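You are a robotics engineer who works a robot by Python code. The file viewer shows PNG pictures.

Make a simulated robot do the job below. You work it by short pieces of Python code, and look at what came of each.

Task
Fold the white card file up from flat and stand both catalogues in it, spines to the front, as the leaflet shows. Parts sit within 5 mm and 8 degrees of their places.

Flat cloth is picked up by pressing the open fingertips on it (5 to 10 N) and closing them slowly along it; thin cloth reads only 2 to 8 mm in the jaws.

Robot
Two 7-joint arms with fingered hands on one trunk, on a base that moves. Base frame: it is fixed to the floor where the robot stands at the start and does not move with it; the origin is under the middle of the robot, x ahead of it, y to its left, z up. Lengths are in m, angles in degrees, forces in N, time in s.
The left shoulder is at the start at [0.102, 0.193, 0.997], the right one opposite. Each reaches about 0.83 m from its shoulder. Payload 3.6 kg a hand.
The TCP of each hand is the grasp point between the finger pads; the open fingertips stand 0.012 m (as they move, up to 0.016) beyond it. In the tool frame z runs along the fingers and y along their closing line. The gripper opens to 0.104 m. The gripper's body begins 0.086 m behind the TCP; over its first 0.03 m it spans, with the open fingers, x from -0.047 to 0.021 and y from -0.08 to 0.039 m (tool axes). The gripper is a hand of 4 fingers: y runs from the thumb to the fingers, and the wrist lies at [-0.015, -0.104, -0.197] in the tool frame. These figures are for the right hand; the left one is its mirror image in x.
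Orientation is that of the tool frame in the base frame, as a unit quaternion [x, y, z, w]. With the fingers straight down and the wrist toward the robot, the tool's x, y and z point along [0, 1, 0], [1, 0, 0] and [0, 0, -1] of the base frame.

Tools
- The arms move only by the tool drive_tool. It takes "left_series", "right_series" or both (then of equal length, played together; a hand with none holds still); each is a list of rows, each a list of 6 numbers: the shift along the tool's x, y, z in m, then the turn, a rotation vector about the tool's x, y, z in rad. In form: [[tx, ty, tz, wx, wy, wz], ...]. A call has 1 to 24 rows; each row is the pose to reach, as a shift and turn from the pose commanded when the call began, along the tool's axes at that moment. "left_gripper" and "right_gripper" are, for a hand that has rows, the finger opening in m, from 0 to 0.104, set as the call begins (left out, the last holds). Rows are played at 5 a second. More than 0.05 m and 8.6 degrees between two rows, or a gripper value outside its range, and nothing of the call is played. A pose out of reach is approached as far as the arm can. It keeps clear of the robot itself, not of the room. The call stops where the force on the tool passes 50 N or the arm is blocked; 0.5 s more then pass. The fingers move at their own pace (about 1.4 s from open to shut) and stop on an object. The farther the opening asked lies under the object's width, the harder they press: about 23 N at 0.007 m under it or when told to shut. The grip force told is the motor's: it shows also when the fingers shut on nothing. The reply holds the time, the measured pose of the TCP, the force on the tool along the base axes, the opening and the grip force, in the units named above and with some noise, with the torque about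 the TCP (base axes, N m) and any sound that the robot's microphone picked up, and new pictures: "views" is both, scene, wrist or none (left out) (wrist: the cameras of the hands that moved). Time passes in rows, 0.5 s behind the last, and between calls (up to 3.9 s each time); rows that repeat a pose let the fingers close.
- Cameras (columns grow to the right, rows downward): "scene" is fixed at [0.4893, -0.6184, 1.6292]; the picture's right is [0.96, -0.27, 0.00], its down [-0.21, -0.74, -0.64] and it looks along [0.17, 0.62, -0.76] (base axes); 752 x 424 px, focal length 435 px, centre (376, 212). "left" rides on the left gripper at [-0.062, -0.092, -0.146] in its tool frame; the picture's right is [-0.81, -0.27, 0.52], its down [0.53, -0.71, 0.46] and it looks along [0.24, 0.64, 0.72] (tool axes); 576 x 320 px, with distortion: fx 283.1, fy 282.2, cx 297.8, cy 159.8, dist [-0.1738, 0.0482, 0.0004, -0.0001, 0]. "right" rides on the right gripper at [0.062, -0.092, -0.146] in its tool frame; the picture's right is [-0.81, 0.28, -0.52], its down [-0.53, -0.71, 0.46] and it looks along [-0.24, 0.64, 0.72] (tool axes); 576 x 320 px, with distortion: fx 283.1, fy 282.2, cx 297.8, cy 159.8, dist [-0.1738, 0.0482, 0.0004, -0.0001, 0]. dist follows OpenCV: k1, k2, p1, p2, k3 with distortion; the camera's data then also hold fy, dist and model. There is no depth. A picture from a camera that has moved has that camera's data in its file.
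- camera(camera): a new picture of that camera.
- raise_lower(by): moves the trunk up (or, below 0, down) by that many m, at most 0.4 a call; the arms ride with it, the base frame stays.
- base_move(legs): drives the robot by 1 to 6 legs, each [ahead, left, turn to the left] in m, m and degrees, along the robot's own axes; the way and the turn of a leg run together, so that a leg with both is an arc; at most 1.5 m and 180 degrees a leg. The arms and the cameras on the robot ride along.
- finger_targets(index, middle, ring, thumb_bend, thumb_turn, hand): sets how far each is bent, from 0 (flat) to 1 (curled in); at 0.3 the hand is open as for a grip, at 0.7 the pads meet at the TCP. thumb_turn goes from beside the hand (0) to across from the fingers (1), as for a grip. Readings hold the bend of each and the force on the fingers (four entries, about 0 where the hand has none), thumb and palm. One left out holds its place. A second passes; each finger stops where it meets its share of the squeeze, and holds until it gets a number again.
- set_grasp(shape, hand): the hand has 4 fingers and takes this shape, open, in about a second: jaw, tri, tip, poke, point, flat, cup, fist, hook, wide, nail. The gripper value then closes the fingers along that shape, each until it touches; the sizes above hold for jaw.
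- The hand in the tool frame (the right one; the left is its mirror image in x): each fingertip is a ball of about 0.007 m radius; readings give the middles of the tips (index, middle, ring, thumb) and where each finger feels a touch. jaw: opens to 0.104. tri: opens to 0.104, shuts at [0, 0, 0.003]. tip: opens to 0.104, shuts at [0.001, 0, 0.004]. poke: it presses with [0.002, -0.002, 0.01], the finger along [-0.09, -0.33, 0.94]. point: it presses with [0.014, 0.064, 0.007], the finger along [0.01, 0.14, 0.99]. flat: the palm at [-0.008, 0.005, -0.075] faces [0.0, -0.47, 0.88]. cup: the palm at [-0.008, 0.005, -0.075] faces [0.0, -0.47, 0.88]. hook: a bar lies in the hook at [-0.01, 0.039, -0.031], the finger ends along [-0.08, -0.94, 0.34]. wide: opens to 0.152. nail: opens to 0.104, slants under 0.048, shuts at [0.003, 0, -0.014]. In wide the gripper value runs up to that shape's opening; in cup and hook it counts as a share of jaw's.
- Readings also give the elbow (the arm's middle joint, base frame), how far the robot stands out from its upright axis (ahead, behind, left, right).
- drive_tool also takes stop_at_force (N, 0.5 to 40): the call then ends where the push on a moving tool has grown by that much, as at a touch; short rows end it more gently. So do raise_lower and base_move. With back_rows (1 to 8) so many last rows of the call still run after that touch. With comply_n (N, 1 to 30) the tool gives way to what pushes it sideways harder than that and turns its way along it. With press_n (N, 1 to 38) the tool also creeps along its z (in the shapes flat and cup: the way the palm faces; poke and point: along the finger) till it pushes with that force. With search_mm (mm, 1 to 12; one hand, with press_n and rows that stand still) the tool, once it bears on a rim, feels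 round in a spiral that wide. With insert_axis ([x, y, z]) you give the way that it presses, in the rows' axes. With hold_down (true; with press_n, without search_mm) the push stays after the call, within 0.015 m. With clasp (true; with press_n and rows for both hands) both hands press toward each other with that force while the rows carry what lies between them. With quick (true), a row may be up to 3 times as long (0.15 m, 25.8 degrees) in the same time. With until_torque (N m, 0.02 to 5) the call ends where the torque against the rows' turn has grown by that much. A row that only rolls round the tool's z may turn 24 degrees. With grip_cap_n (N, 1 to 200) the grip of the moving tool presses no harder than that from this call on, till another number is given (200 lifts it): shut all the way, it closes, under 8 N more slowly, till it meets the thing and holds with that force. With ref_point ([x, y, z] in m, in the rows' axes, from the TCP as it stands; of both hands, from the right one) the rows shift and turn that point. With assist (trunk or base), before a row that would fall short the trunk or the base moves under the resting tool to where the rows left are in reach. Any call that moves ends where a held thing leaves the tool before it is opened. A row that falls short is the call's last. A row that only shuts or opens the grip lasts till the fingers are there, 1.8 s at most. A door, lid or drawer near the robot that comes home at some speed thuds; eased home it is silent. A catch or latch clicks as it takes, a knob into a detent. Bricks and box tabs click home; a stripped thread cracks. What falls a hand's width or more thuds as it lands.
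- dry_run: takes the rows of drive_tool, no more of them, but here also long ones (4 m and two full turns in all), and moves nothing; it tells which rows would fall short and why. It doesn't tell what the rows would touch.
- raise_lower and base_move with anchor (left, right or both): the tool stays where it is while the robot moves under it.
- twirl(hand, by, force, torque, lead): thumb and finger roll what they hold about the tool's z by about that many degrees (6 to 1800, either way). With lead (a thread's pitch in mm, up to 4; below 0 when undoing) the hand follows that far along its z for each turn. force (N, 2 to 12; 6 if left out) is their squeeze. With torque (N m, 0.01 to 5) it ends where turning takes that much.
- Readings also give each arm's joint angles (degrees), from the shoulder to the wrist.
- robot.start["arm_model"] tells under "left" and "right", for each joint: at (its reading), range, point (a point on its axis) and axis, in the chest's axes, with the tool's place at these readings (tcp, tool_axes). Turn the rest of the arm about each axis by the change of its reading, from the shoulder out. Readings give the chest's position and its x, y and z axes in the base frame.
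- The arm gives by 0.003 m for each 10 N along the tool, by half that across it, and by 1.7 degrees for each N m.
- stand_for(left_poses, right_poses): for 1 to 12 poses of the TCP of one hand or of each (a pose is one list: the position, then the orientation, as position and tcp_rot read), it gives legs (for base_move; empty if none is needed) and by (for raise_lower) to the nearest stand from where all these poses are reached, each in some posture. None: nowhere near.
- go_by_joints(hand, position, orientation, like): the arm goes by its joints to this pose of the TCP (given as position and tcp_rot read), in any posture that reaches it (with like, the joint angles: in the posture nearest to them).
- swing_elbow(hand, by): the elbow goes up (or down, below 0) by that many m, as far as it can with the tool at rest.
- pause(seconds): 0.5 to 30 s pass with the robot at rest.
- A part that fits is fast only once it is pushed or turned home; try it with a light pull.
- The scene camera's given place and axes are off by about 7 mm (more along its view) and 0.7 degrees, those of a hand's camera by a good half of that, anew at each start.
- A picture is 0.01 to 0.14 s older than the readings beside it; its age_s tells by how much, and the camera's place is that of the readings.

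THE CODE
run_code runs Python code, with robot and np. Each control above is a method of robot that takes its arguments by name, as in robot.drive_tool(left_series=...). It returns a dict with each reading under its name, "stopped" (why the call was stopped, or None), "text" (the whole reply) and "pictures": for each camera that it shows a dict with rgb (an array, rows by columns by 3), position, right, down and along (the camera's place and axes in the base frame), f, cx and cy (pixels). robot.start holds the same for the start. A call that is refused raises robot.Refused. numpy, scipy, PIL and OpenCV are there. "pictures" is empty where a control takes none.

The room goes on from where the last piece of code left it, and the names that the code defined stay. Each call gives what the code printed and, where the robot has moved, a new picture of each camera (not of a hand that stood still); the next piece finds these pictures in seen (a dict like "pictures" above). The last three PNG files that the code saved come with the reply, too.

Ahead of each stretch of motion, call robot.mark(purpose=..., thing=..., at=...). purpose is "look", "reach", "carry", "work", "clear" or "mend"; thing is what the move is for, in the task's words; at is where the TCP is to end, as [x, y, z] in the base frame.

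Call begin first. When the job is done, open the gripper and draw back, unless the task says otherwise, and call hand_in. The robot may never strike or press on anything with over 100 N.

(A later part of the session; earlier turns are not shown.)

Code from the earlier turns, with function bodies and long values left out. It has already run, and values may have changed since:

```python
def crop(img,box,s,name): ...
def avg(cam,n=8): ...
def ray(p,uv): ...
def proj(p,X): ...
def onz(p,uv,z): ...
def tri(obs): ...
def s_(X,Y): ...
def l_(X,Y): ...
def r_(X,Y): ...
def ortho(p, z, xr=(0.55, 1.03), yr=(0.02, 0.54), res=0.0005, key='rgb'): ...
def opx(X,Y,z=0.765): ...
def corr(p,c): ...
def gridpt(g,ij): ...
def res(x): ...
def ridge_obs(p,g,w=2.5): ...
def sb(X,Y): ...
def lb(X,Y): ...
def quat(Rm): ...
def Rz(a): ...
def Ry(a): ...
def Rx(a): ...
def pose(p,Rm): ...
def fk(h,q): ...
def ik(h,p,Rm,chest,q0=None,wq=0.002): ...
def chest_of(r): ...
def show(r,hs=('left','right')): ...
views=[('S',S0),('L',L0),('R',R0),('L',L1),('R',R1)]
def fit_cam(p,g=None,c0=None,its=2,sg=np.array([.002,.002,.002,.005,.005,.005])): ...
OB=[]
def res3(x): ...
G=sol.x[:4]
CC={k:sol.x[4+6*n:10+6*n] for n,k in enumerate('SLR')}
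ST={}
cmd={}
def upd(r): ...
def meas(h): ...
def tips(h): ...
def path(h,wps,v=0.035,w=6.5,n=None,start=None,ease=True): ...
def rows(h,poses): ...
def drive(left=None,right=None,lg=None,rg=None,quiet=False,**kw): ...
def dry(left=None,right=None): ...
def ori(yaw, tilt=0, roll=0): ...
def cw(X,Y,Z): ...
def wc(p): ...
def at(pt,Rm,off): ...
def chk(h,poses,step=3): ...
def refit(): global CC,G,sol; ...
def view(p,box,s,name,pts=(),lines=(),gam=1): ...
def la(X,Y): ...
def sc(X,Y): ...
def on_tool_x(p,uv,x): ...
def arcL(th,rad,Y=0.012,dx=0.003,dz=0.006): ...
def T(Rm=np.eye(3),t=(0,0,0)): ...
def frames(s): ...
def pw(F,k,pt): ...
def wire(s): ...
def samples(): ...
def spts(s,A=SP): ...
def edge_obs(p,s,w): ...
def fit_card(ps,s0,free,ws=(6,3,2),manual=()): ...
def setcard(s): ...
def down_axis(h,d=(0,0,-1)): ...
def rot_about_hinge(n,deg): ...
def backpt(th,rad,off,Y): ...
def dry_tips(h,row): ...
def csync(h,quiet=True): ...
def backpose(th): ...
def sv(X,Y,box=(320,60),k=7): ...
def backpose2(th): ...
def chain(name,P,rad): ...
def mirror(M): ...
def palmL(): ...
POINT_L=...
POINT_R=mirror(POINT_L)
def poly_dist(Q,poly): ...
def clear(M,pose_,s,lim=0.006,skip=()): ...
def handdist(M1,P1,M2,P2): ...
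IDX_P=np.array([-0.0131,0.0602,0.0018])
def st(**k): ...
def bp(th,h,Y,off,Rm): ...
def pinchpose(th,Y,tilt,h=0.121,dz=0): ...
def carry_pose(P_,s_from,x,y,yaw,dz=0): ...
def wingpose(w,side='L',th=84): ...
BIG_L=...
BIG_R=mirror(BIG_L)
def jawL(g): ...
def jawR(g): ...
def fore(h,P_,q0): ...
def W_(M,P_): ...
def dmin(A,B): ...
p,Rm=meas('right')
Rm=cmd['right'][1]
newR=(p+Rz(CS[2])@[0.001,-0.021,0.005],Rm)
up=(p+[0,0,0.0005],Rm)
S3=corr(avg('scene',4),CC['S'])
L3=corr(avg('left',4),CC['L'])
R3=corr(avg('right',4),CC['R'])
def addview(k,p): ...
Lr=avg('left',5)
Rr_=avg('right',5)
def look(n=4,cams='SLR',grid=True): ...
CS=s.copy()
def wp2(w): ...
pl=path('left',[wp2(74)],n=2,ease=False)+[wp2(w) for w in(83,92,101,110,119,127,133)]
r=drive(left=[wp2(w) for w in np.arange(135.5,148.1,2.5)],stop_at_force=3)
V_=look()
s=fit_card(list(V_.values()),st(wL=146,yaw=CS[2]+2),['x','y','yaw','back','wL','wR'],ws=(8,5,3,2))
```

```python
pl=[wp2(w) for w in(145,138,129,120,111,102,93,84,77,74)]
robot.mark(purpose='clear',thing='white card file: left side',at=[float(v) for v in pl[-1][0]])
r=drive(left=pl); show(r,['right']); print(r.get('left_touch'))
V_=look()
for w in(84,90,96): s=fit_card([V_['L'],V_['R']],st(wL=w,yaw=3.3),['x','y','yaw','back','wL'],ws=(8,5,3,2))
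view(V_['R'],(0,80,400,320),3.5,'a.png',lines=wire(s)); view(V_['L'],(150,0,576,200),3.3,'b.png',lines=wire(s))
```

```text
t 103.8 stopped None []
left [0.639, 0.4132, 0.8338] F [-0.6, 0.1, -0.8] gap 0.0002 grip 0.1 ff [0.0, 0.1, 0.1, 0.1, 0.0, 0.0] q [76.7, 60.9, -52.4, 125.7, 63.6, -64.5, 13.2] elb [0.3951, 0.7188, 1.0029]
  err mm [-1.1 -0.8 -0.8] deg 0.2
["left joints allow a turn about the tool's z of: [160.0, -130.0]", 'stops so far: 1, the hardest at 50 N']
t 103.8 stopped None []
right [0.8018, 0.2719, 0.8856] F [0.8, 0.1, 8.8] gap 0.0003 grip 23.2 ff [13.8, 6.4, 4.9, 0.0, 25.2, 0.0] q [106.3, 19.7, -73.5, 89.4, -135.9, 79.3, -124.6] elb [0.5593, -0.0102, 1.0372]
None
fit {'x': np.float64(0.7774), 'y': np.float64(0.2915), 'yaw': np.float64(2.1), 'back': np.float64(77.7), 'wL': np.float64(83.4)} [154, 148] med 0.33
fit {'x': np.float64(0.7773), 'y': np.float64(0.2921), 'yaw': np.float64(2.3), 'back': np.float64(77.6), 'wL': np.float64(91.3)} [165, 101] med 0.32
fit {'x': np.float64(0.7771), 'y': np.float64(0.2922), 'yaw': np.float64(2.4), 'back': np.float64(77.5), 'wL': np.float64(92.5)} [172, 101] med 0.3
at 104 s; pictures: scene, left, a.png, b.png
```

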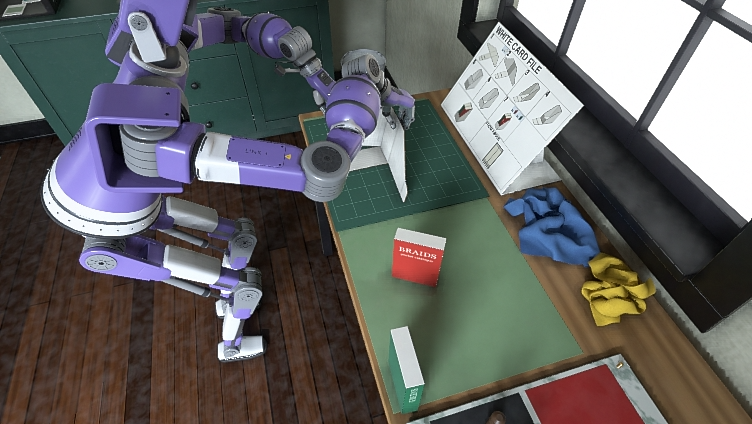

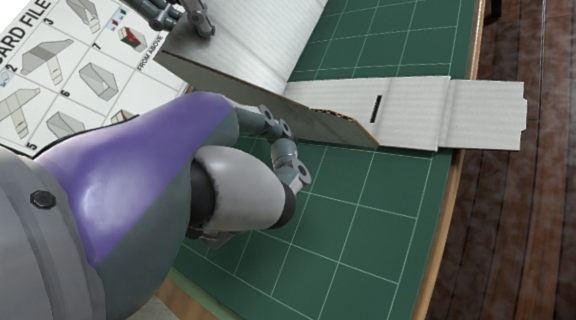

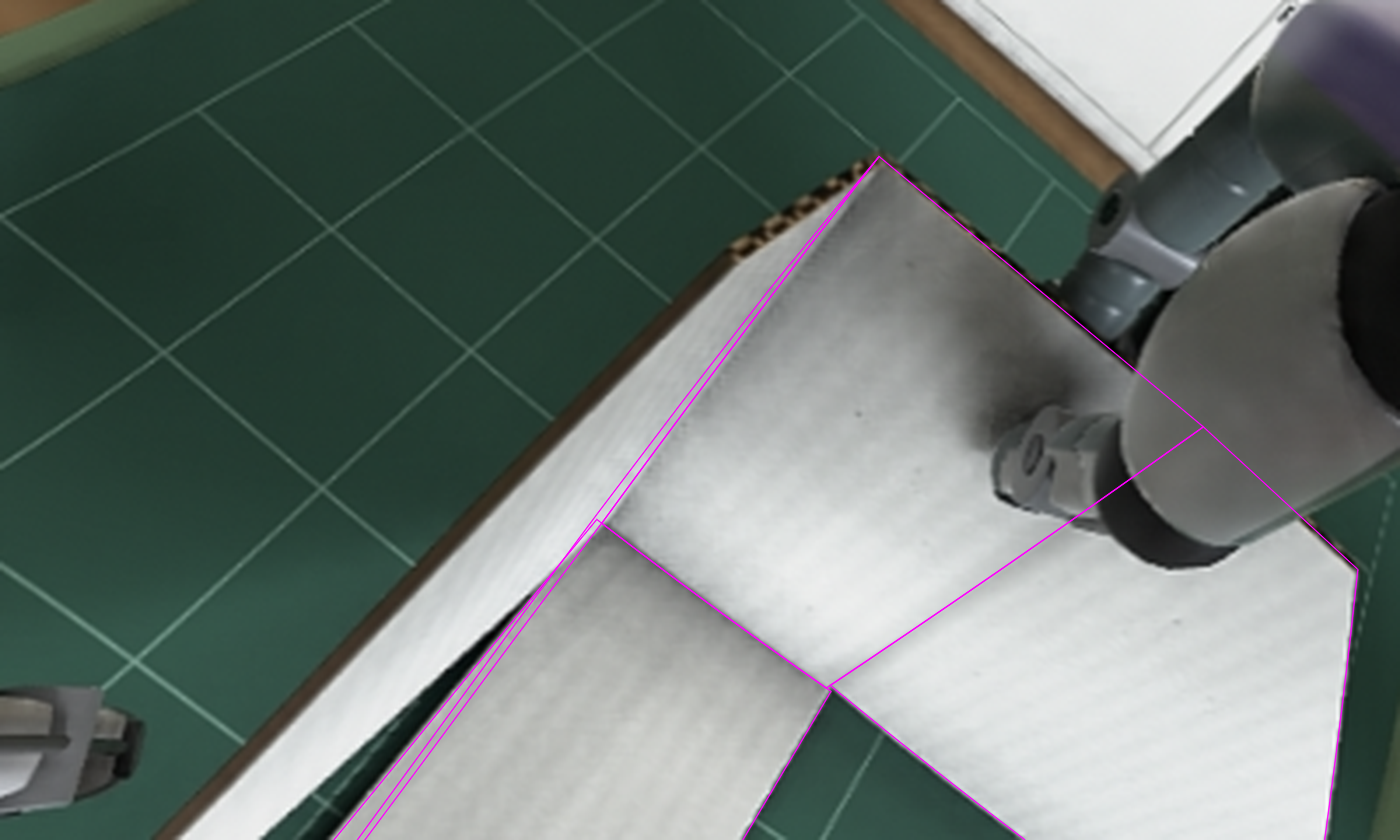

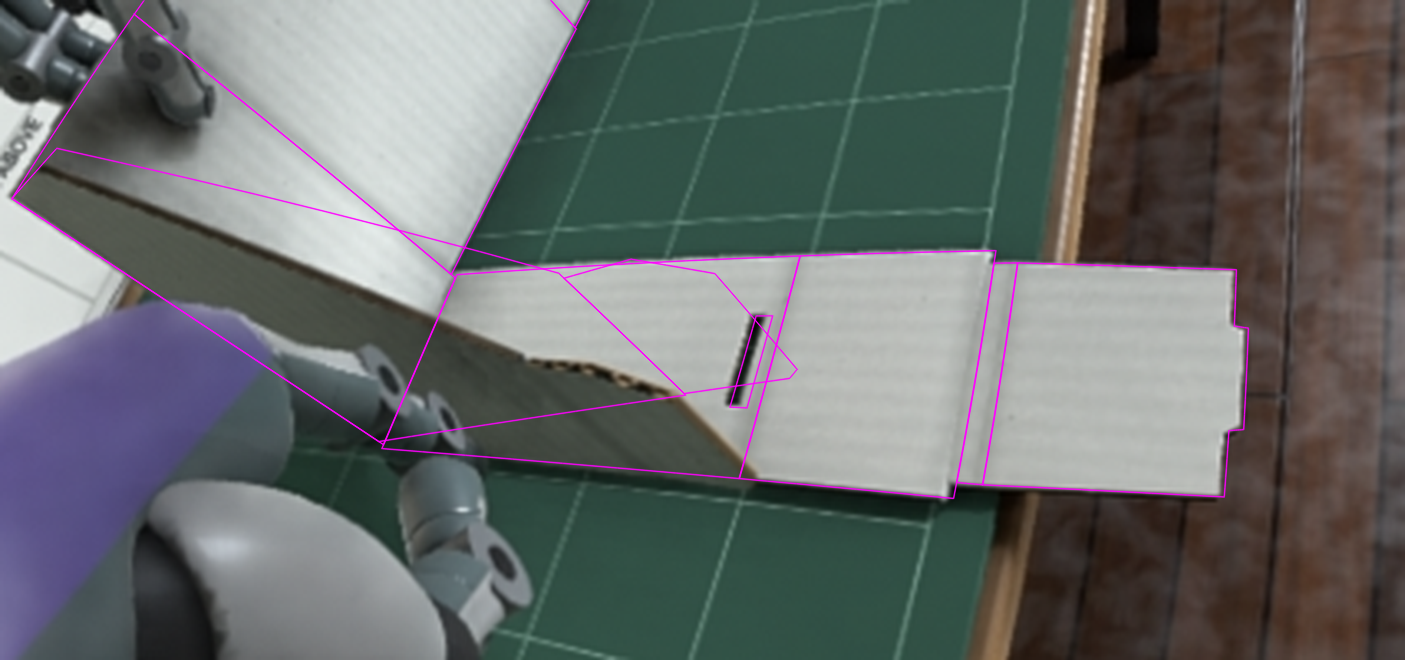

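```python
s=fit_card([V_['L'],V_['R']],st(wL=83,yaw=2.5,back=77.7),['x','y','yaw','back','wL'],ws=(3,2))
CS=s.copy(); setcard(CS); F=frames(CS)
tR=tips('right'); print('right tips in back frame',np.round((tR-F['back'][:3,3])@F['back'][:3,:3],4))
NAILP=np.array([-0.0131,0.0655,0.0075])
RlH=ori(-80+CS[2],12)
tgt=at(pw(F,'back',(0.1448+0.014,0.022,-0.0015)),RlH,NAILP)
p,Rm=cmd['left']
pl=path('left',[(p+[0.02,0.015,0.07],ori(-58,6)),(tgt[0]+[-0.015,0.05,0.012],ori(-74,11)),tgt],n=11)
PR=meas('right'); _,_,fR=fore('right',PR,ST['right_joint angles']); q=ST['left_joint angles']
for P_ in pl:
    q,e,fL=fore('left',P_,q); print(clear(POINT_L,P_,CS,0.008),handdist(POINT_L+BIG_L,P_,jawR(0)+BIG_R,PR),dmin(fL+W_(BIG_L,P_),fR+W_(BIG_R,PR)),np.round(q),round(e,1))
dry(left=pl)
```

```text
fit {'x': np.float64(0.7774), 'y': np.float64(0.2915), 'yaw': np.float64(2.1), 'back': np.float64(77.7), 'wL': np.float64(83.4)} [154, 147] med 0.33
right tips in back frame [[ 0.1198 -0.0119 -0.0035]
 [ 0.1206 -0.0288 -0.0048]
 [ 0.1243 -0.0472 -0.0037]
 [ 0.1197 -0.0205  0.007 ]]
{} 96 114 [ 80.  61. -51. 124.  70. -68.   8.] 0.0
{} 80 112 [ 84.  60. -50. 122.  77. -72.   2.] 0.0
{} 66 110 [ 88.  58. -49. 118.  82. -76.  -5.] 0.0
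{} 53 106 [ 92.  55. -49. 113.  85. -80. -10.] 0.0
{} 44 103 [ 96.  50. -50. 104.  86. -84. -16.] 0.0
{} 47 107 [101.  44. -51.  93.  87. -88. -23.] 0.0
{} 62 115 [105.  38. -53.  81.  87. -91. -32.] 0.0
{} 65 119 [109.  33. -54.  71.  86. -92. -39.] 0.0
{} 59 118 [111.  30. -55.  65.  86. -93. -44.] 0.0
{} 37 100 [111.  27. -56.  62.  85. -93. -45.] 0.0
{} 13 79 [112.  23. -57.  59.  84. -92. -45.] 0.0
every row is in reach
left fingertips at the last pose, as now bent (base frame): [[0.811, 0.315, 0.928], [0.822, 0.376, 0.999], [0.837, 0.381, 1.004], [0.803, 0.34, 0.961]]
at 104 s; pictures: scene
```

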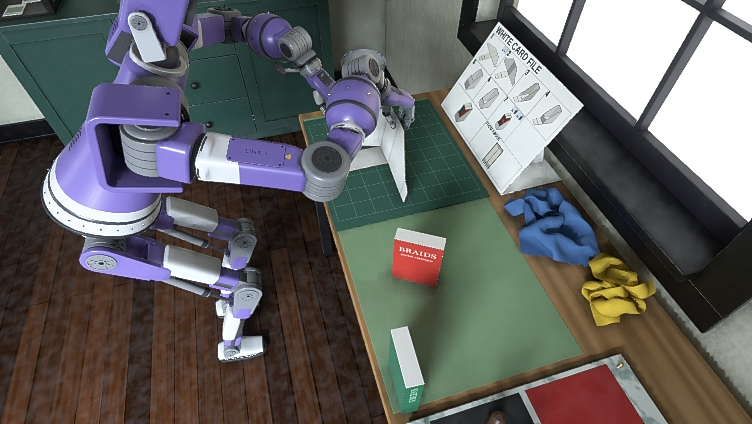

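```python
tgt=at(pw(F,'back',(0.1448+0.010,0.024,0.0)),RlH,NAILP)
pl=path('left',[(p+[0.02,0.015,0.07],ori(-58,6)),(tgt[0]+[-0.015,0.05,0.014],ori(-74,11)),tgt],n=11)
robot.mark(purpose='reach',thing='white card file: hold the back by its top edge',at=[float(v) for v in tgt[0]])
r=drive(left=pl)
V_=look(); print(np.round((tips('left')[0]-F['back'][:3,3])@F['back'][:3,:3],4))
nl=meas('left')[0]+meas('left')[1]@NAILP
view(V_['R'],(170,50,370,210),6,'a.png',[tips('left')[0]],wire(CS)+[[nl,nl-[0,0,0.01]]]); view(V_['L'],(200,60,400,220),6,'b.png',[tips('left')[0]],wire(CS)+[[nl,nl-[0,0,0.01]]])
```

```text
t 106.5 stopped None []
left [0.8089, 0.3798, 0.9385] F [0.3, -0.4, 0.0] gap 0.0002 grip 0.0 ff [0.0, 0.0, 0.0, 0.1, 0.0, 0.1] q [111.2, 23.8, -56.6, 60.8, 84.5, -92.0, -44.4] elb [0.5555, 0.5561, 1.0683]
  err mm [-0.2 -0.8  1. ] deg 0.3
["left joints allow a turn about the tool's z of: [30.0, -70.0]", 'stops so far: 1, the hardest at 50 N']
[0.1629 0.0246 0.0029]
at 106 s; pictures: scene, left, a.png, b.png
```

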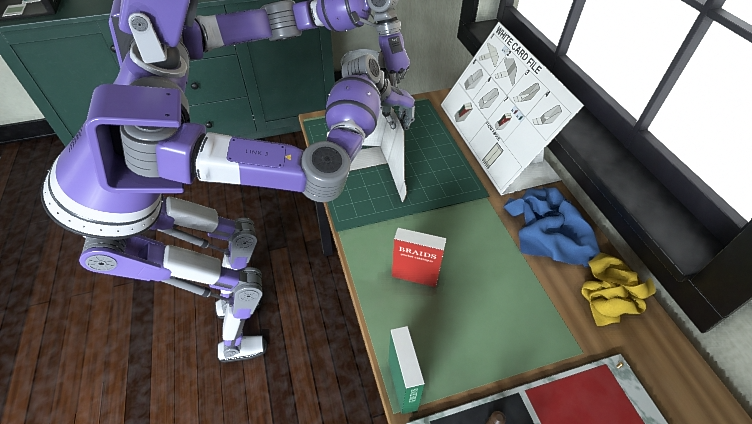

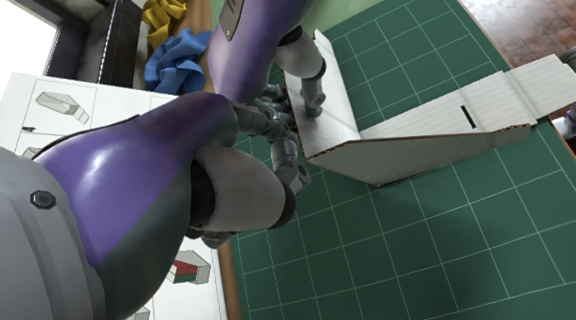

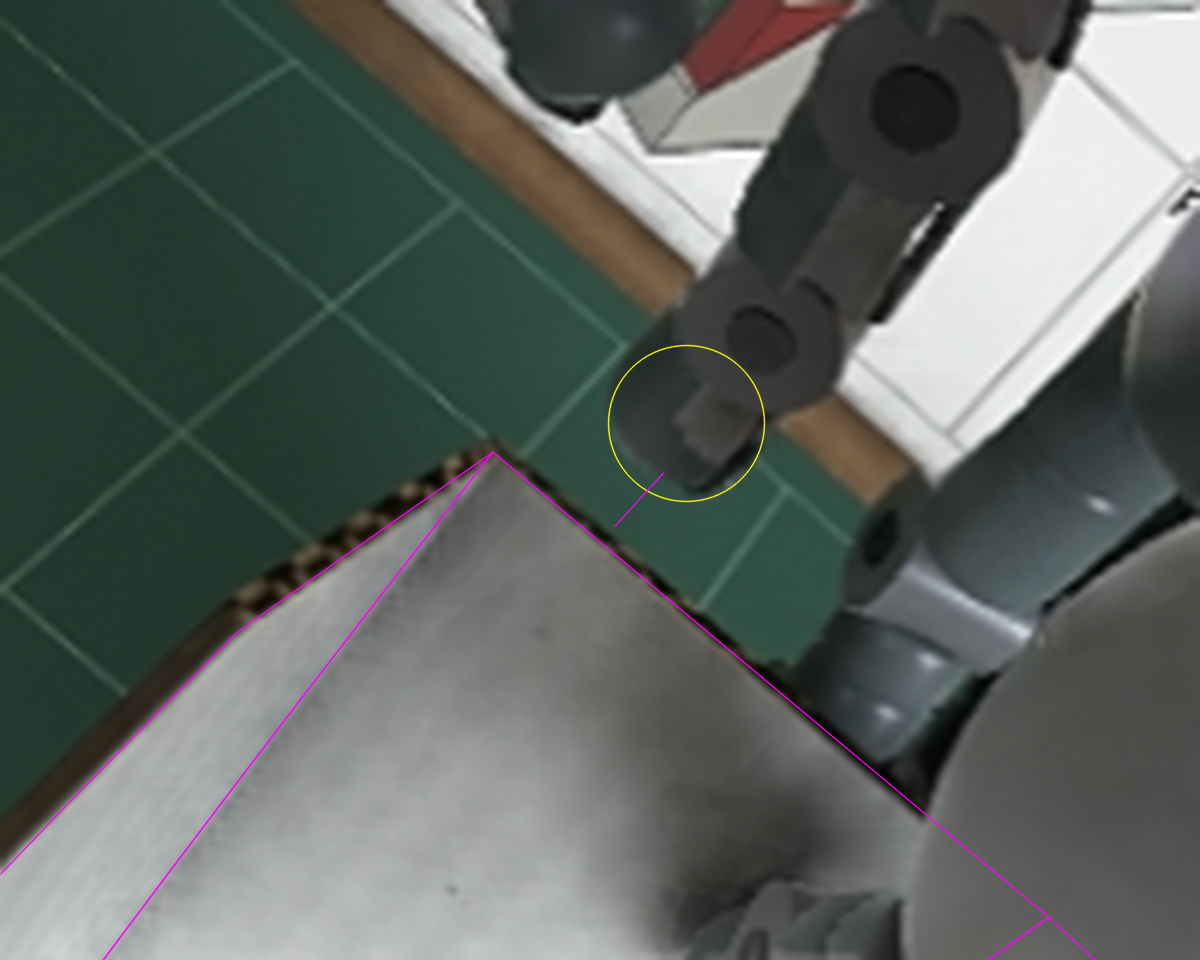

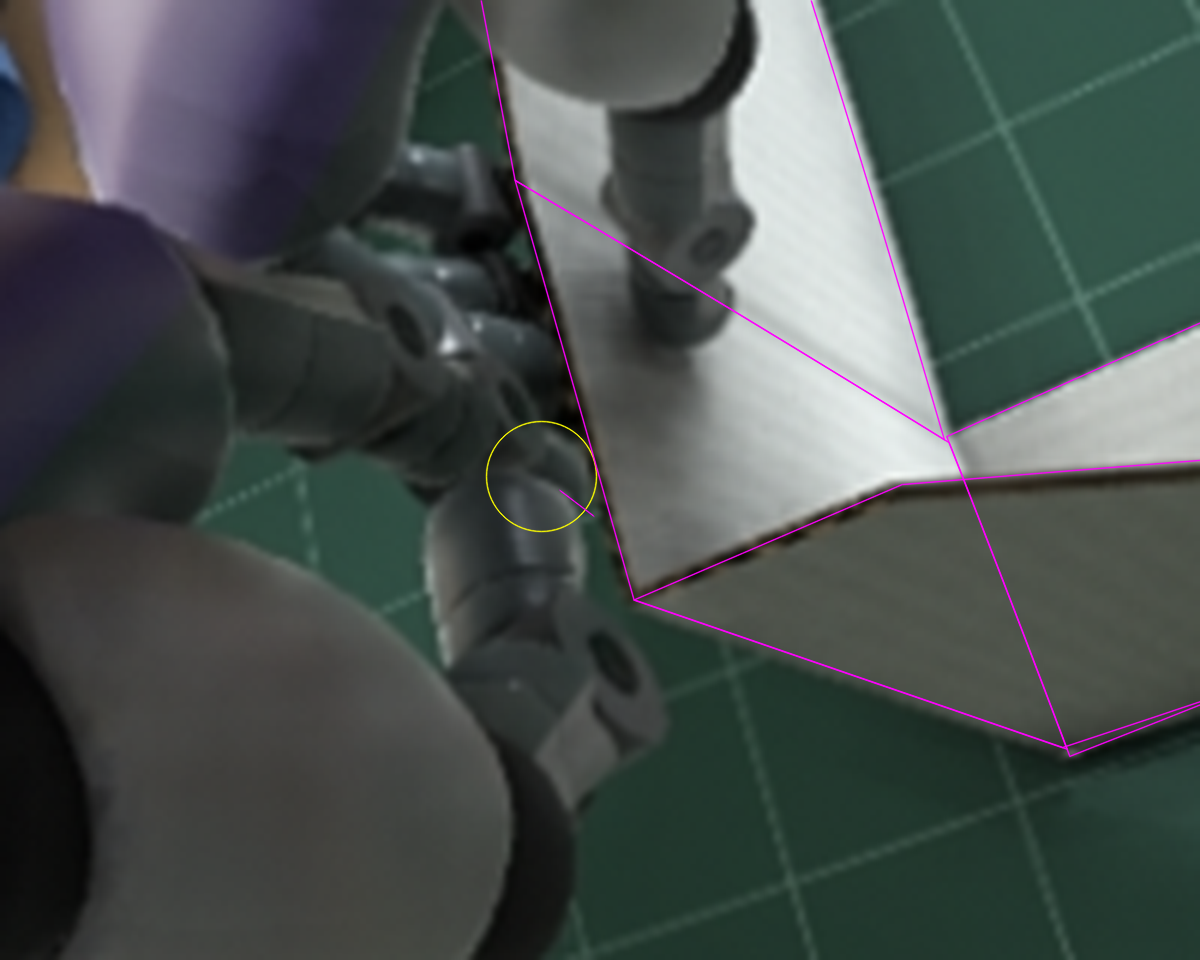

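```python
Fb=F['back'][:3,:3]; p,Rm=cmd['left']
robot.mark(purpose='work',thing='white card file: hold the back by its top edge',at=[float(v) for v in p+Fb@[-0.012,0,-0.003]])
r=drive(left=[(p+Fb@[-0.004,0,-0.0025],Rm),(p+Fb@[-0.009,0,-0.003],Rm)],quiet=True)
r=drive(left=[cmd['left']]*6,press_n=10,hold_down=True,insert_axis=down_axis('left',-Fb[:,0])); show(r,['right'])
print(np.round((tips('left')[0]-F['back'][:3,3])@Fb,4),r.get('left_touch'))
V_=look(cams='R'); view(V_['R'],(170,50,370,210),6,'a.png',[tips('left')[0]],wire(CS))
```

```text
t 108.8 stopped None []
left [0.8103, 0.381, 0.924] F [2.3, 2.3, 9.6] gap 0.096 grip 0.1 ff [9.9, 0.0, 0.0, 0.1, 0.0, 0.1] q [109.0, 24.6, -55.9, 61.5, 84.3, -90.0, -45.1] elb [0.558, 0.5619, 1.0582]
  err mm [ 0.2  0.3 -4.1] deg 1.5
["left joints allow a turn about the tool's z of: [30.0, -70.0]", 'stops so far: 1, the hardest at 50 N']
t 108.8 stopped None []
right [0.8026, 0.2724, 0.8843] F [1.1, -1.2, 9.2] gap 0.0003 grip 23.1 ff [14.1, 5.7, 4.1, 0.0, 24.2, 0.1] q [106.5, 19.6, -73.5, 89.2, -135.9, 79.4, -124.6] elb [0.5593, -0.0085, 1.0349]
[ 0.1506  0.0245 -0.0026] [[-0.0178, 0.0675, 0.0046], None, None, None]
at 109 s; pictures: scene, left, a.png
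```

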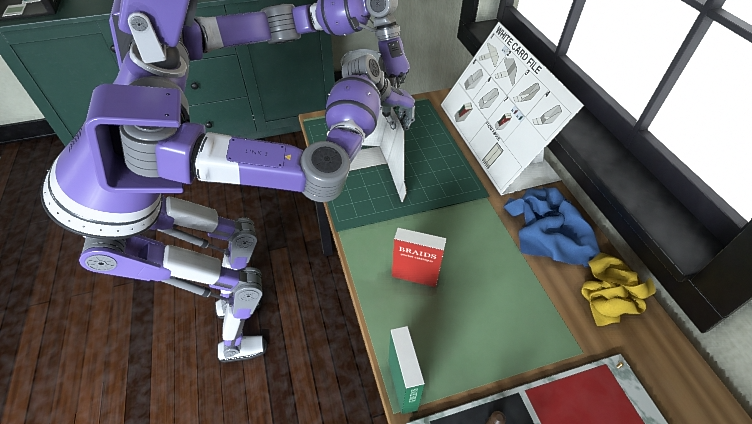

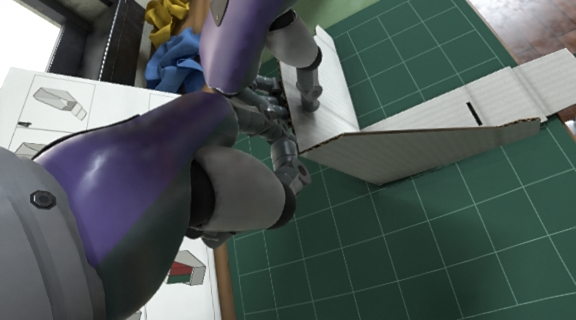

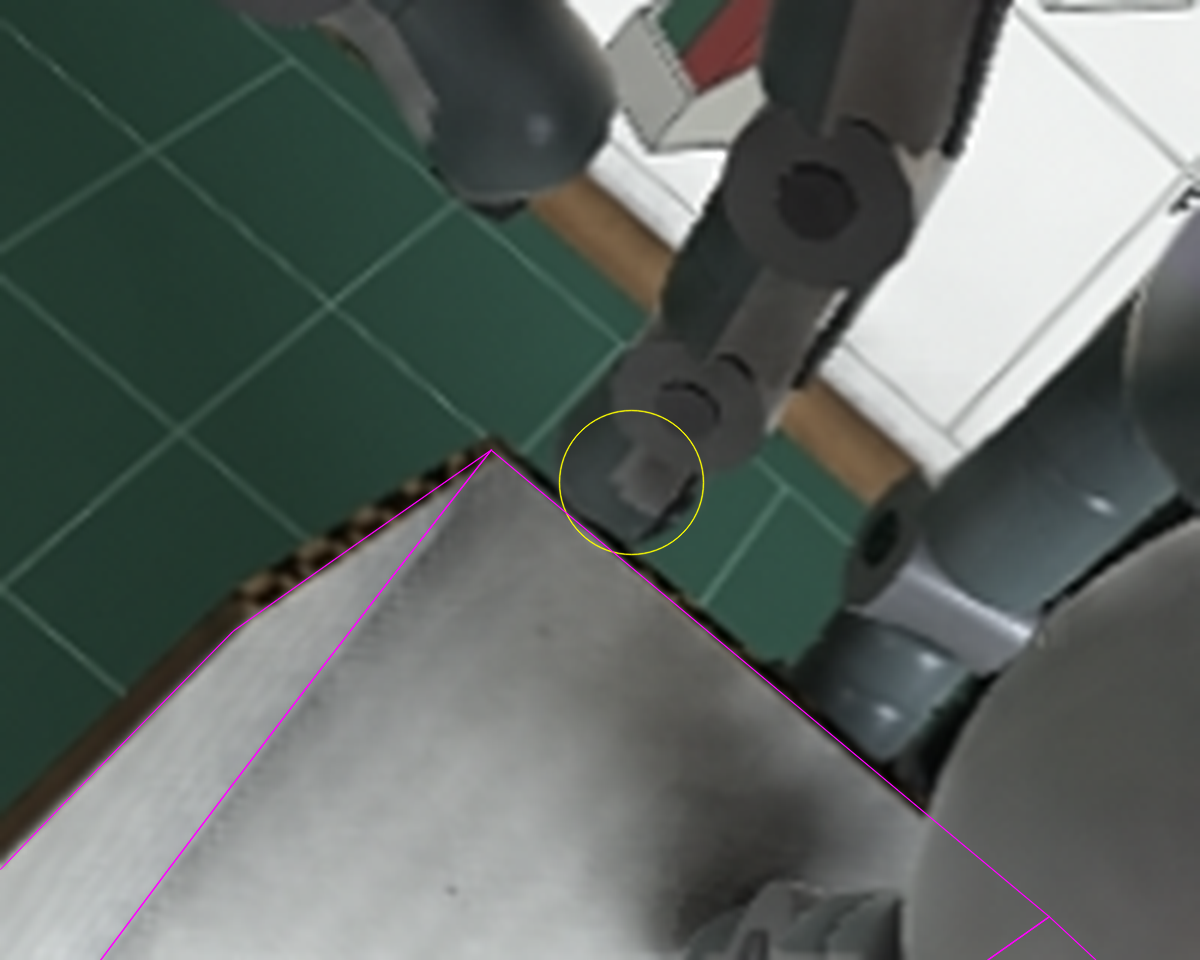

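```python
CS[5]=0
IDX_PR=IDX_P*[-1,1,1]
def wingposeR(w,th):
    s=st(back=th,wR=w); F=frames(s)
    h=np.interp(w,[0,45,90,130],[0.048,0.047,0.044,0.040]); off=np.interp(w,[0,30,60,90],[0.011,0.010,0.009,0.008])
    c=pw(F,'wR',(h,-0.117,-off))
    Rm=ori(np.interp(w,[0,60,100,150,170],[22,42,50,42,35])+CS[2],np.interp(w,[0,60,110,150],[10,6,-6,-12]))
    return at(c,Rm,IDX_PR),s
P0,_=wingposeR(0,CS[3]); pre=(P0[0]+[0.014,-0.008,0.055],P0[1])
pm,_=meas('right'); Rm=cmd['right'][1]; up=(pm+[0,0,0.001],Rm)
pr=[up]+path('right',[(pm+[0.004,-0.018,0.036],Rm),(pm+[0.0,-0.075,0.04],ori(14,8)),(pre[0]+[0,0,0.012],pre[1])],n=9,start=up)
PL=meas('left')
for P_ in pr: print(clear(jawR(0.035),P_,CS,0.005),handdist(POINT_L+BIG_L,PL,jawR(0.035)+BIG_R,P_))
dry(right=pr)
```

```text
{} 17
{} 31
{} 45
{} 64
{} 91
{} 112
{} 132
{} 151
{} 168
{} 182
every row is in reach
right fingertips at the last pose, as now bent (base frame): [[0.773, 0.104, 0.882], [0.777, 0.087, 0.883], [0.783, 0.071, 0.887], [0.764, 0.093, 0.886]]
at 109 s; pictures: scene
```

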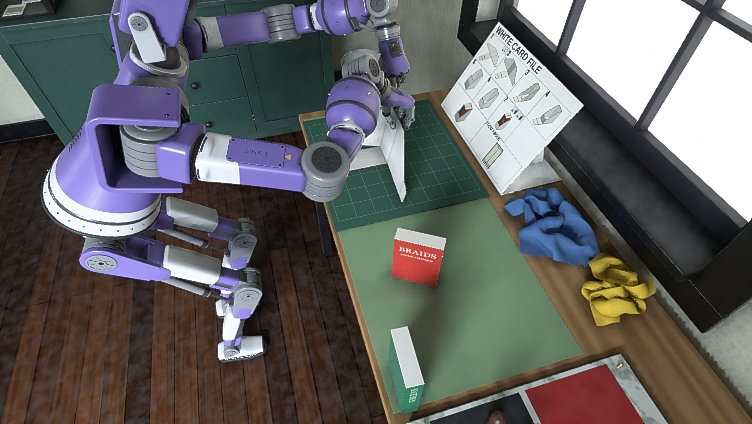

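```python
robot.mark(purpose='reach',thing='white card file: right side',at=[float(v) for v in pr[-1][0]])
r=drive(right=[up]+pr,rg=0.035); show(r,['left'])
r=upd(robot.set_grasp(shape='point',hand='right')); print(r['right_fingertips'],r['left_finger forces'],r.get('left_touch'))
V_=look()
for k in 'SLR': s=fit_card([V_[k]],CS,['x','y','yaw','back','wL','wR'],ws=(8,5,3,2))
s=fit_card(list(V_.values()),s,['x','y','yaw','back','wL','wR'],ws=(3,2))
view(V_['R'],(0,0,576,320),2.5,'a.png',lines=wire(s)); view(V_['L'],(250,0,576,200),4.3,'b.png',lines=wire(s))
```

```text
t 112.3 stopped None []
right [0.7682, 0.0946, 0.8865] F [0.4, -0.2, -0.2] gap 0.0372 grip 0.1 ff [0.0, 0.0, 0.1, 0.0, 0.0, 0.1] q [104.6, 45.1, -66.8, 95.7, -112.0, 76.7, -156.9] elb [0.4979, -0.1321, 1.0479]
  err mm [-1.4  0.  -2.6] deg 0.2
["right joints allow a turn about the tool's z of: [150.0, -10.0]", 'stops so far: 1, the hardest at 50 N']
t 112.3 stopped None []
left [0.8102, 0.3806, 0.924] F [2.1, 0.8, 9.4] gap 0.0 grip 0.1 ff [9.2, 0.0, 0.1, 0.0, 0.0, 0.0] q [109.0, 24.7, -55.9, 62.0, 84.2, -89.9, -44.9] elb [0.5534, 0.5622, 1.0626]
[[0.0136, 0.0666, -0.0009], [-0.01, -0.0072, -0.0552], [-0.0241, -0.0102, -0.0581], [0.0196, 0.0319, -0.0258]] [9.4, 0.0, 0.0, 0.0, 0.1, 0.0] [[-0.0186, 0.0681, 0.0047], None, None, None]
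fit {'x': np.float64(0.773), 'y': np.float64(0.2914), 'yaw': np.float64(0.7), 'back': np.float64(76.2), 'wL': np.float64(84.7), 'wR': np.float64(1.0)} [168] med 0.15
fit {'x': np.float64(0.7738), 'y': np.float64(0.293), 'yaw': np.float64(2.1), 'back': np.float64(76.7), 'wL': np.float64(83.0), 'wR': np.float64(2.9)} [238] med 0.31
fit {'x': np.float64(0.7737), 'y': np.float64(0.2918), 'yaw': np.float64(0.9), 'back': np.float64(76.3), 'wL': np.float64(85.0), 'wR': np.float64(0.9)} [197] med 0.15
fit {'x': np.float64(0.7738), 'y': np.float64(0.2921), 'yaw': np.float64(1.2), 'back': np.float64(76.4), 'wL': np.float64(84.7), 'wR': np.float64(1.5)} [169, 234, 199] med 0.28
at 114 s; pictures: scene, right, left, a.png, b.png
```

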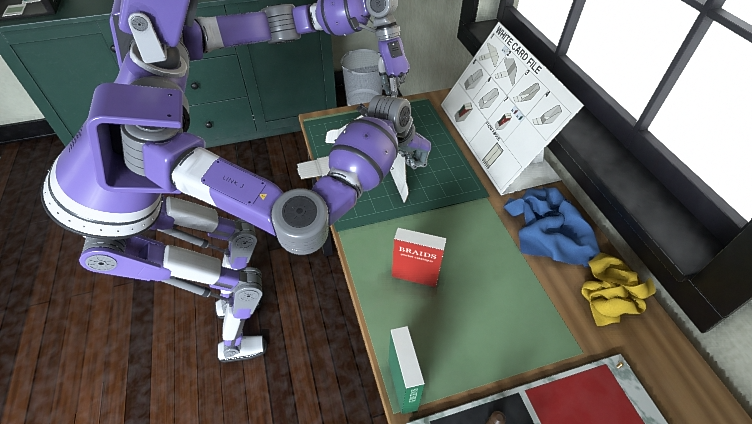

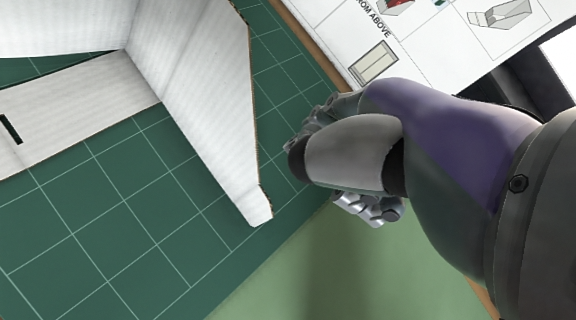

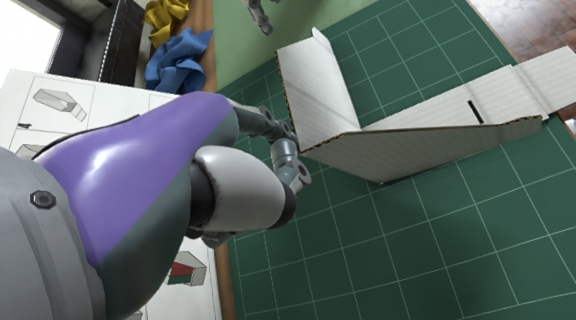

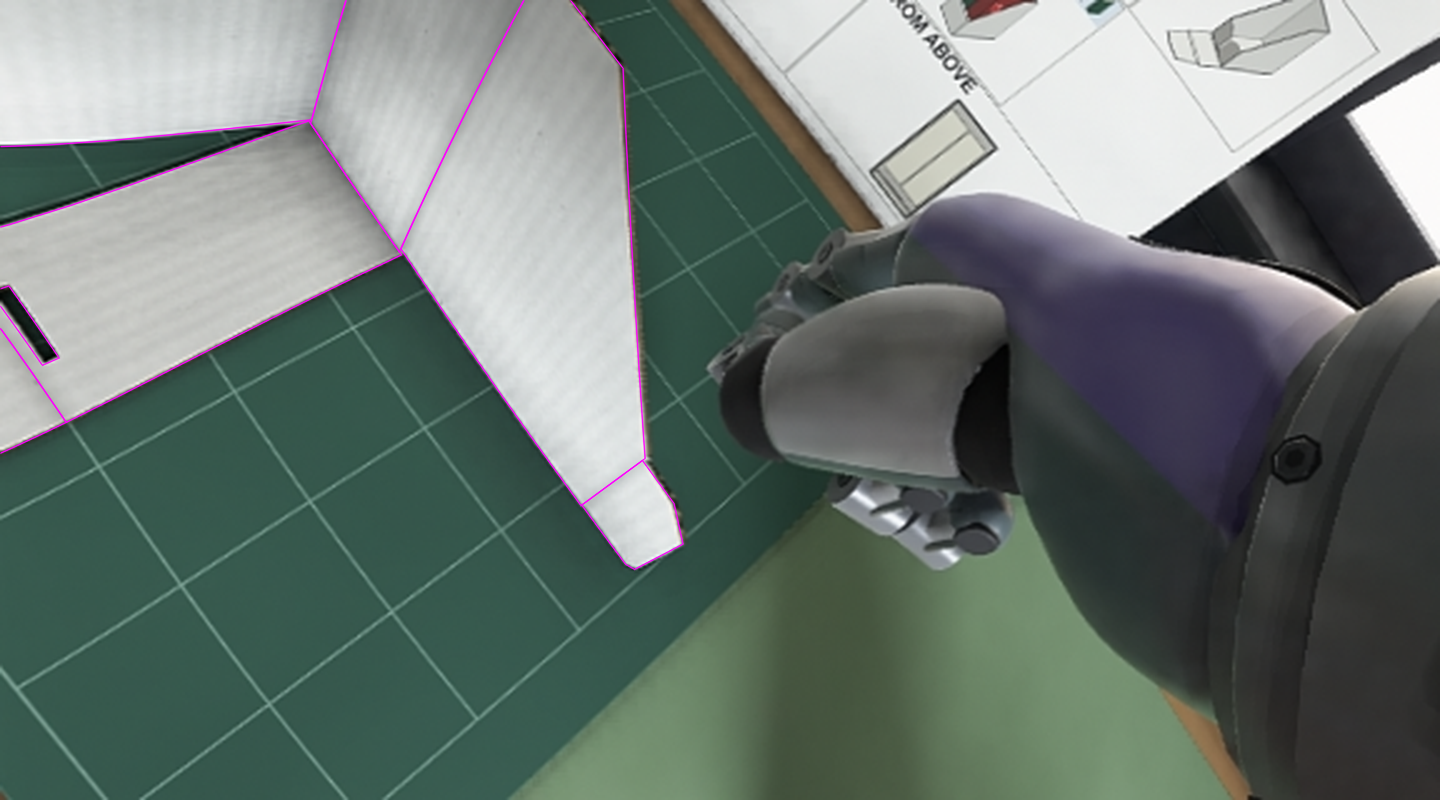

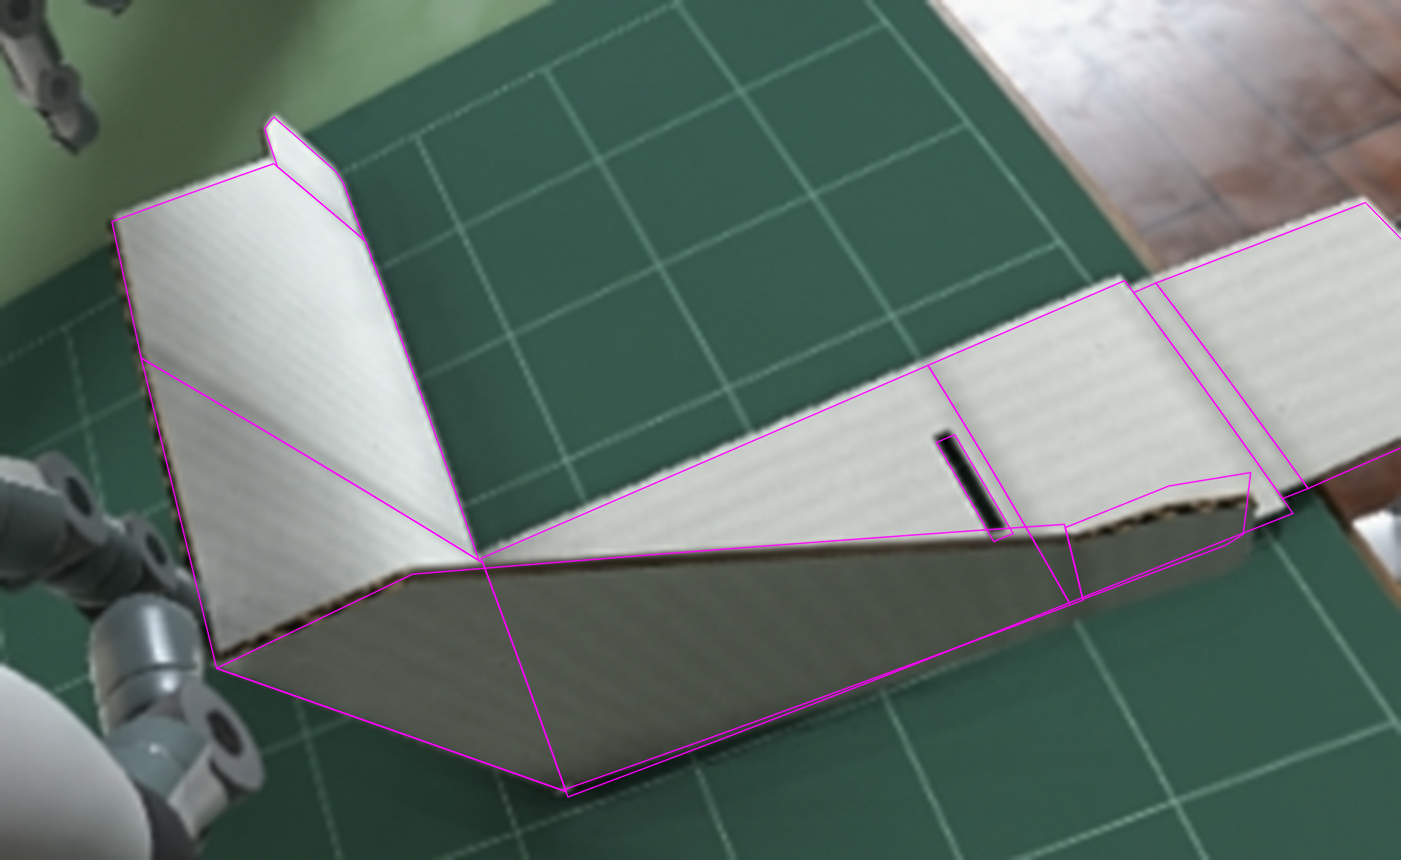

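```python
CS=np.r_[0.7738,0.2920,1.0,76.3,84.5,0.5,np.zeros(5)]; setcard(CS)
def about_hinge(P_,deg,rot=False):
    o=cw(0,0,0.001); Q=Rz(CS[2])@Ry(-deg)@Rz(-CS[2]); return Q,o
p,Rm=cmd['left']; n0=p+Rm@NAILP
def edge_move(n0,Rm,deg):
    Q,o=about_hinge(None,deg); return at(Q@(n0-o)+o,Rm,NAILP)
pl=[edge_move(n0,Rm,d) for d in(1.5,4,7,9,9.5)]
robot.mark(purpose='work',thing='white card file: hold the back upright',at=[float(v) for v in pl[-1][0]])
r=drive(left=pl,press_n=10,hold_down=True,insert_axis=down_axis('left')); print(r.get('left_touch'))
V_=look(cams='SR'); s=fit_card(list(V_.values()),st(back=85.5),['x','y','yaw','back','wL','wR'],ws=(8,5,3,2))
CS=s.copy(); setcard(CS); csync('right'); print(ST['right_fingertips'])
IDX_PR=np.array(ST['right_fingertips'][0])
PL=meas('left'); _,_,fL=fore('left',PL,ST['left_joint angles']); q=ST['right_joint angles']
for w in(0,30,60,90,110,130,150,165):
    P_,s_w=wingposeR(w,CS[3]); q,e,fR=fore('right',P_,q)
    print(w,clear(POINT_R,P_,s_w,0.004),handdist(POINT_L+BIG_L,PL,POINT_R+BIG_R,P_),dmin(fL+W_(BIG_L,PL),fR+W_(BIG_R,P_)),np.round(q),round(e,1),np.round(fR[0][0],2))
```

```text
t 115.4 stopped None []
left [0.7862, 0.3797, 0.9275] F [2.2, -0.3, 9.8] gap 0.096 grip 0.1 ff [10.5, 0.0, 0.1, 0.0, 0.0, 0.0] q [106.8, 28.3, -54.9, 71.1, 84.8, -90.5, -40.1] elb [0.5467, 0.5794, 1.0484]
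  err mm [ 0.5 -1.3  5. ] deg 1.5
["left joints allow a turn about the tool's z of: [40.0, -190.0]", 'stops so far: 1, the hardest at 50 N']
[[-0.0189, 0.0682, 0.0049], None, None, None]
fit {'x': np.float64(0.7731), 'y': np.float64(0.2918), 'yaw': np.float64(1.0), 'back': np.float64(86.0), 'wL': np.float64(84.5), 'wR': np.float64(1.0)} [177, 172] med 0.17
[[0.0147, 0.0633, 0.0003], [-0.0101, -0.0067, -0.0567], [-0.025, -0.0085, -0.0629], [0.0181, 0.0307, -0.0268]]
0 {'idx1-wR': -0.7, 'idx2-wR': -0.2} 178 264 [  97.   48.  -69.  102. -119.   71. -150.] 0.0 [ 0.48 -0.15  1.02]
30 {'idx2-wR': 1.0, 'idx1-wR': 1.1} 183 296 [  94.   56.  -69.  115. -117.   67. -155.] 0.0 [ 0.44 -0.18  1.02]
60 {'idx2-wR': 2.9, 'idx1-wR': 3.3} 171 297 [  92.   57.  -70.  123. -118.   65. -158.] 0.0 [ 0.44 -0.18  1.02]
90 {'idx2-wR': 3.4} 153 281 [  88.   53.  -71.  127. -126.   59. -155.] 0.0 [ 0.45 -0.17  1.  ]
110 {'idx2-wR': 3.3} 133 262 [  85.   48.  -72.  126. -135.   57. -151.] 0.0 [ 0.46 -0.14  0.98]
130 {'idx2-wR': 2.9} 106 235 [  84.   40.  -72.  123. -144.   58. -145.] 0.0 [ 0.47 -0.11  0.96]
150 {'idx1-wL': -8.1, 'idx0-wL': -6.6, 'th2-wL': -2.0, 'idx2-wL': 1.3, 'idx2-wR': 2.2} 78 210 [  82.   34.  -72.  117. -150.   58. -141.] 0.0 [ 0.48 -0.08  0.94]
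165 {'palm0-wL': -10.4, 'idx0-wL': -8.9, 'th2-wL': -7.7, 'th1-wL': -7.4, 'mid1-wL': 1.4, 'mid0-wL': 1.4, 'idx2-wR': 1.8} 58 184 [  83.   28.  -71.  112. -154.   61. -137.] 0.0 [ 0.49 -0.05  0.93]
at 115 s; pictures: scene, left
```

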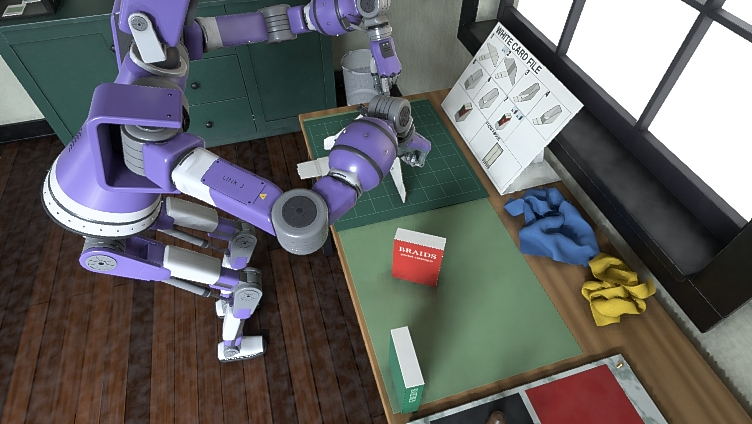

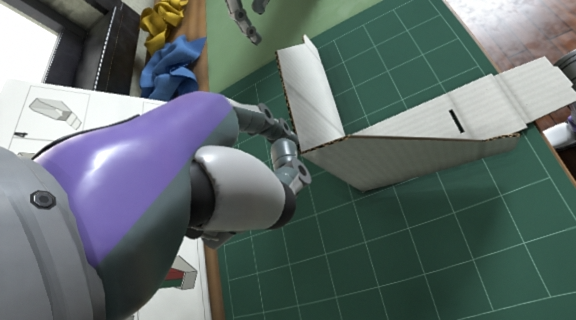

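```python
def wpR(w): return wingposeR(w,CS[3])[0]
P0=wpR(0)
pr=path('right',[(P0[0]+[0.012,-0.004,0.025],P0[1]),(P0[0]+[0.008,-0.002,0.002],P0[1])],n=4,ease=False)+[wpR(w) for w in(1,6,14,23,32,41,50,59,68,77,86,95,103,110,115)]
for P_ in pr[:4]: print(clear(POINT_R,P_,CS))
dry(right=pr+[wpR(w) for w in(130,145,163)])
robot.mark(purpose='work',thing='white card file: fold the right side',at=[float(v) for v in wpR(160)[0]])
r=drive(right=pr); show(r,['left'])
V_=look(); s=fit_card(list(V_.values()),st(wR=114,yaw=CS[2]-1),['x','y','yaw','back','wL','wR'],ws=(8,5,3,2))
view(V_['R'],(0,0,576,320),2.5,'a.png',lines=wire(s)); view(V_['L'],(250,0,576,200),4.3,'b.png',lines=wire(s))
```

```text
{}
{}
{}
{}
every row is in reach
right fingertips at the last pose, as now bent (base frame): [[0.733, 0.363, 0.808], [0.685, 0.295, 0.849], [0.692, 0.281, 0.855], [0.702, 0.343, 0.828]]
t 119.7 stopped None []
right [0.6357, 0.2397, 0.8051] F [0.4, -0.1, -1.0] gap 0.0957 grip 0.0 ff [0.2, 0.0, 0.0, 0.1, 0.1, 0.1] q [83.8, 45.5, -71.1, 125.6, -137.4, 57.9, -149.7] elb [0.4614, -0.1339, 0.9668]
  err mm [-0.5  1.2 -2. ] deg 0.2
["right joints allow a turn about the tool's z of: [360.0, -20.0]", 'stops so far: 1, the hardest at 50 N']
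t 119.7 stopped None []
left [0.7861, 0.3785, 0.9247] F [0.9, -0.6, 9.3] gap 0.0 grip 0.2 ff [8.6, 0.0, 0.0, 0.0, 0.0, 0.0] q [106.6, 28.2, -55.2, 71.0, 84.5, -90.4, -40.2] elb [0.5452, 0.5806, 1.0478]
fit {'x': np.float64(0.7569), 'y': np.float64(0.3005), 'yaw': np.float64(-24.9), 'back': np.float64(79.6), 'wL': np.float64(112.0), 'wR': np.float64(75.4)} [186, 1, 68] med 0.37
at 120 s; pictures: scene, right, left, a.png, b.png
```

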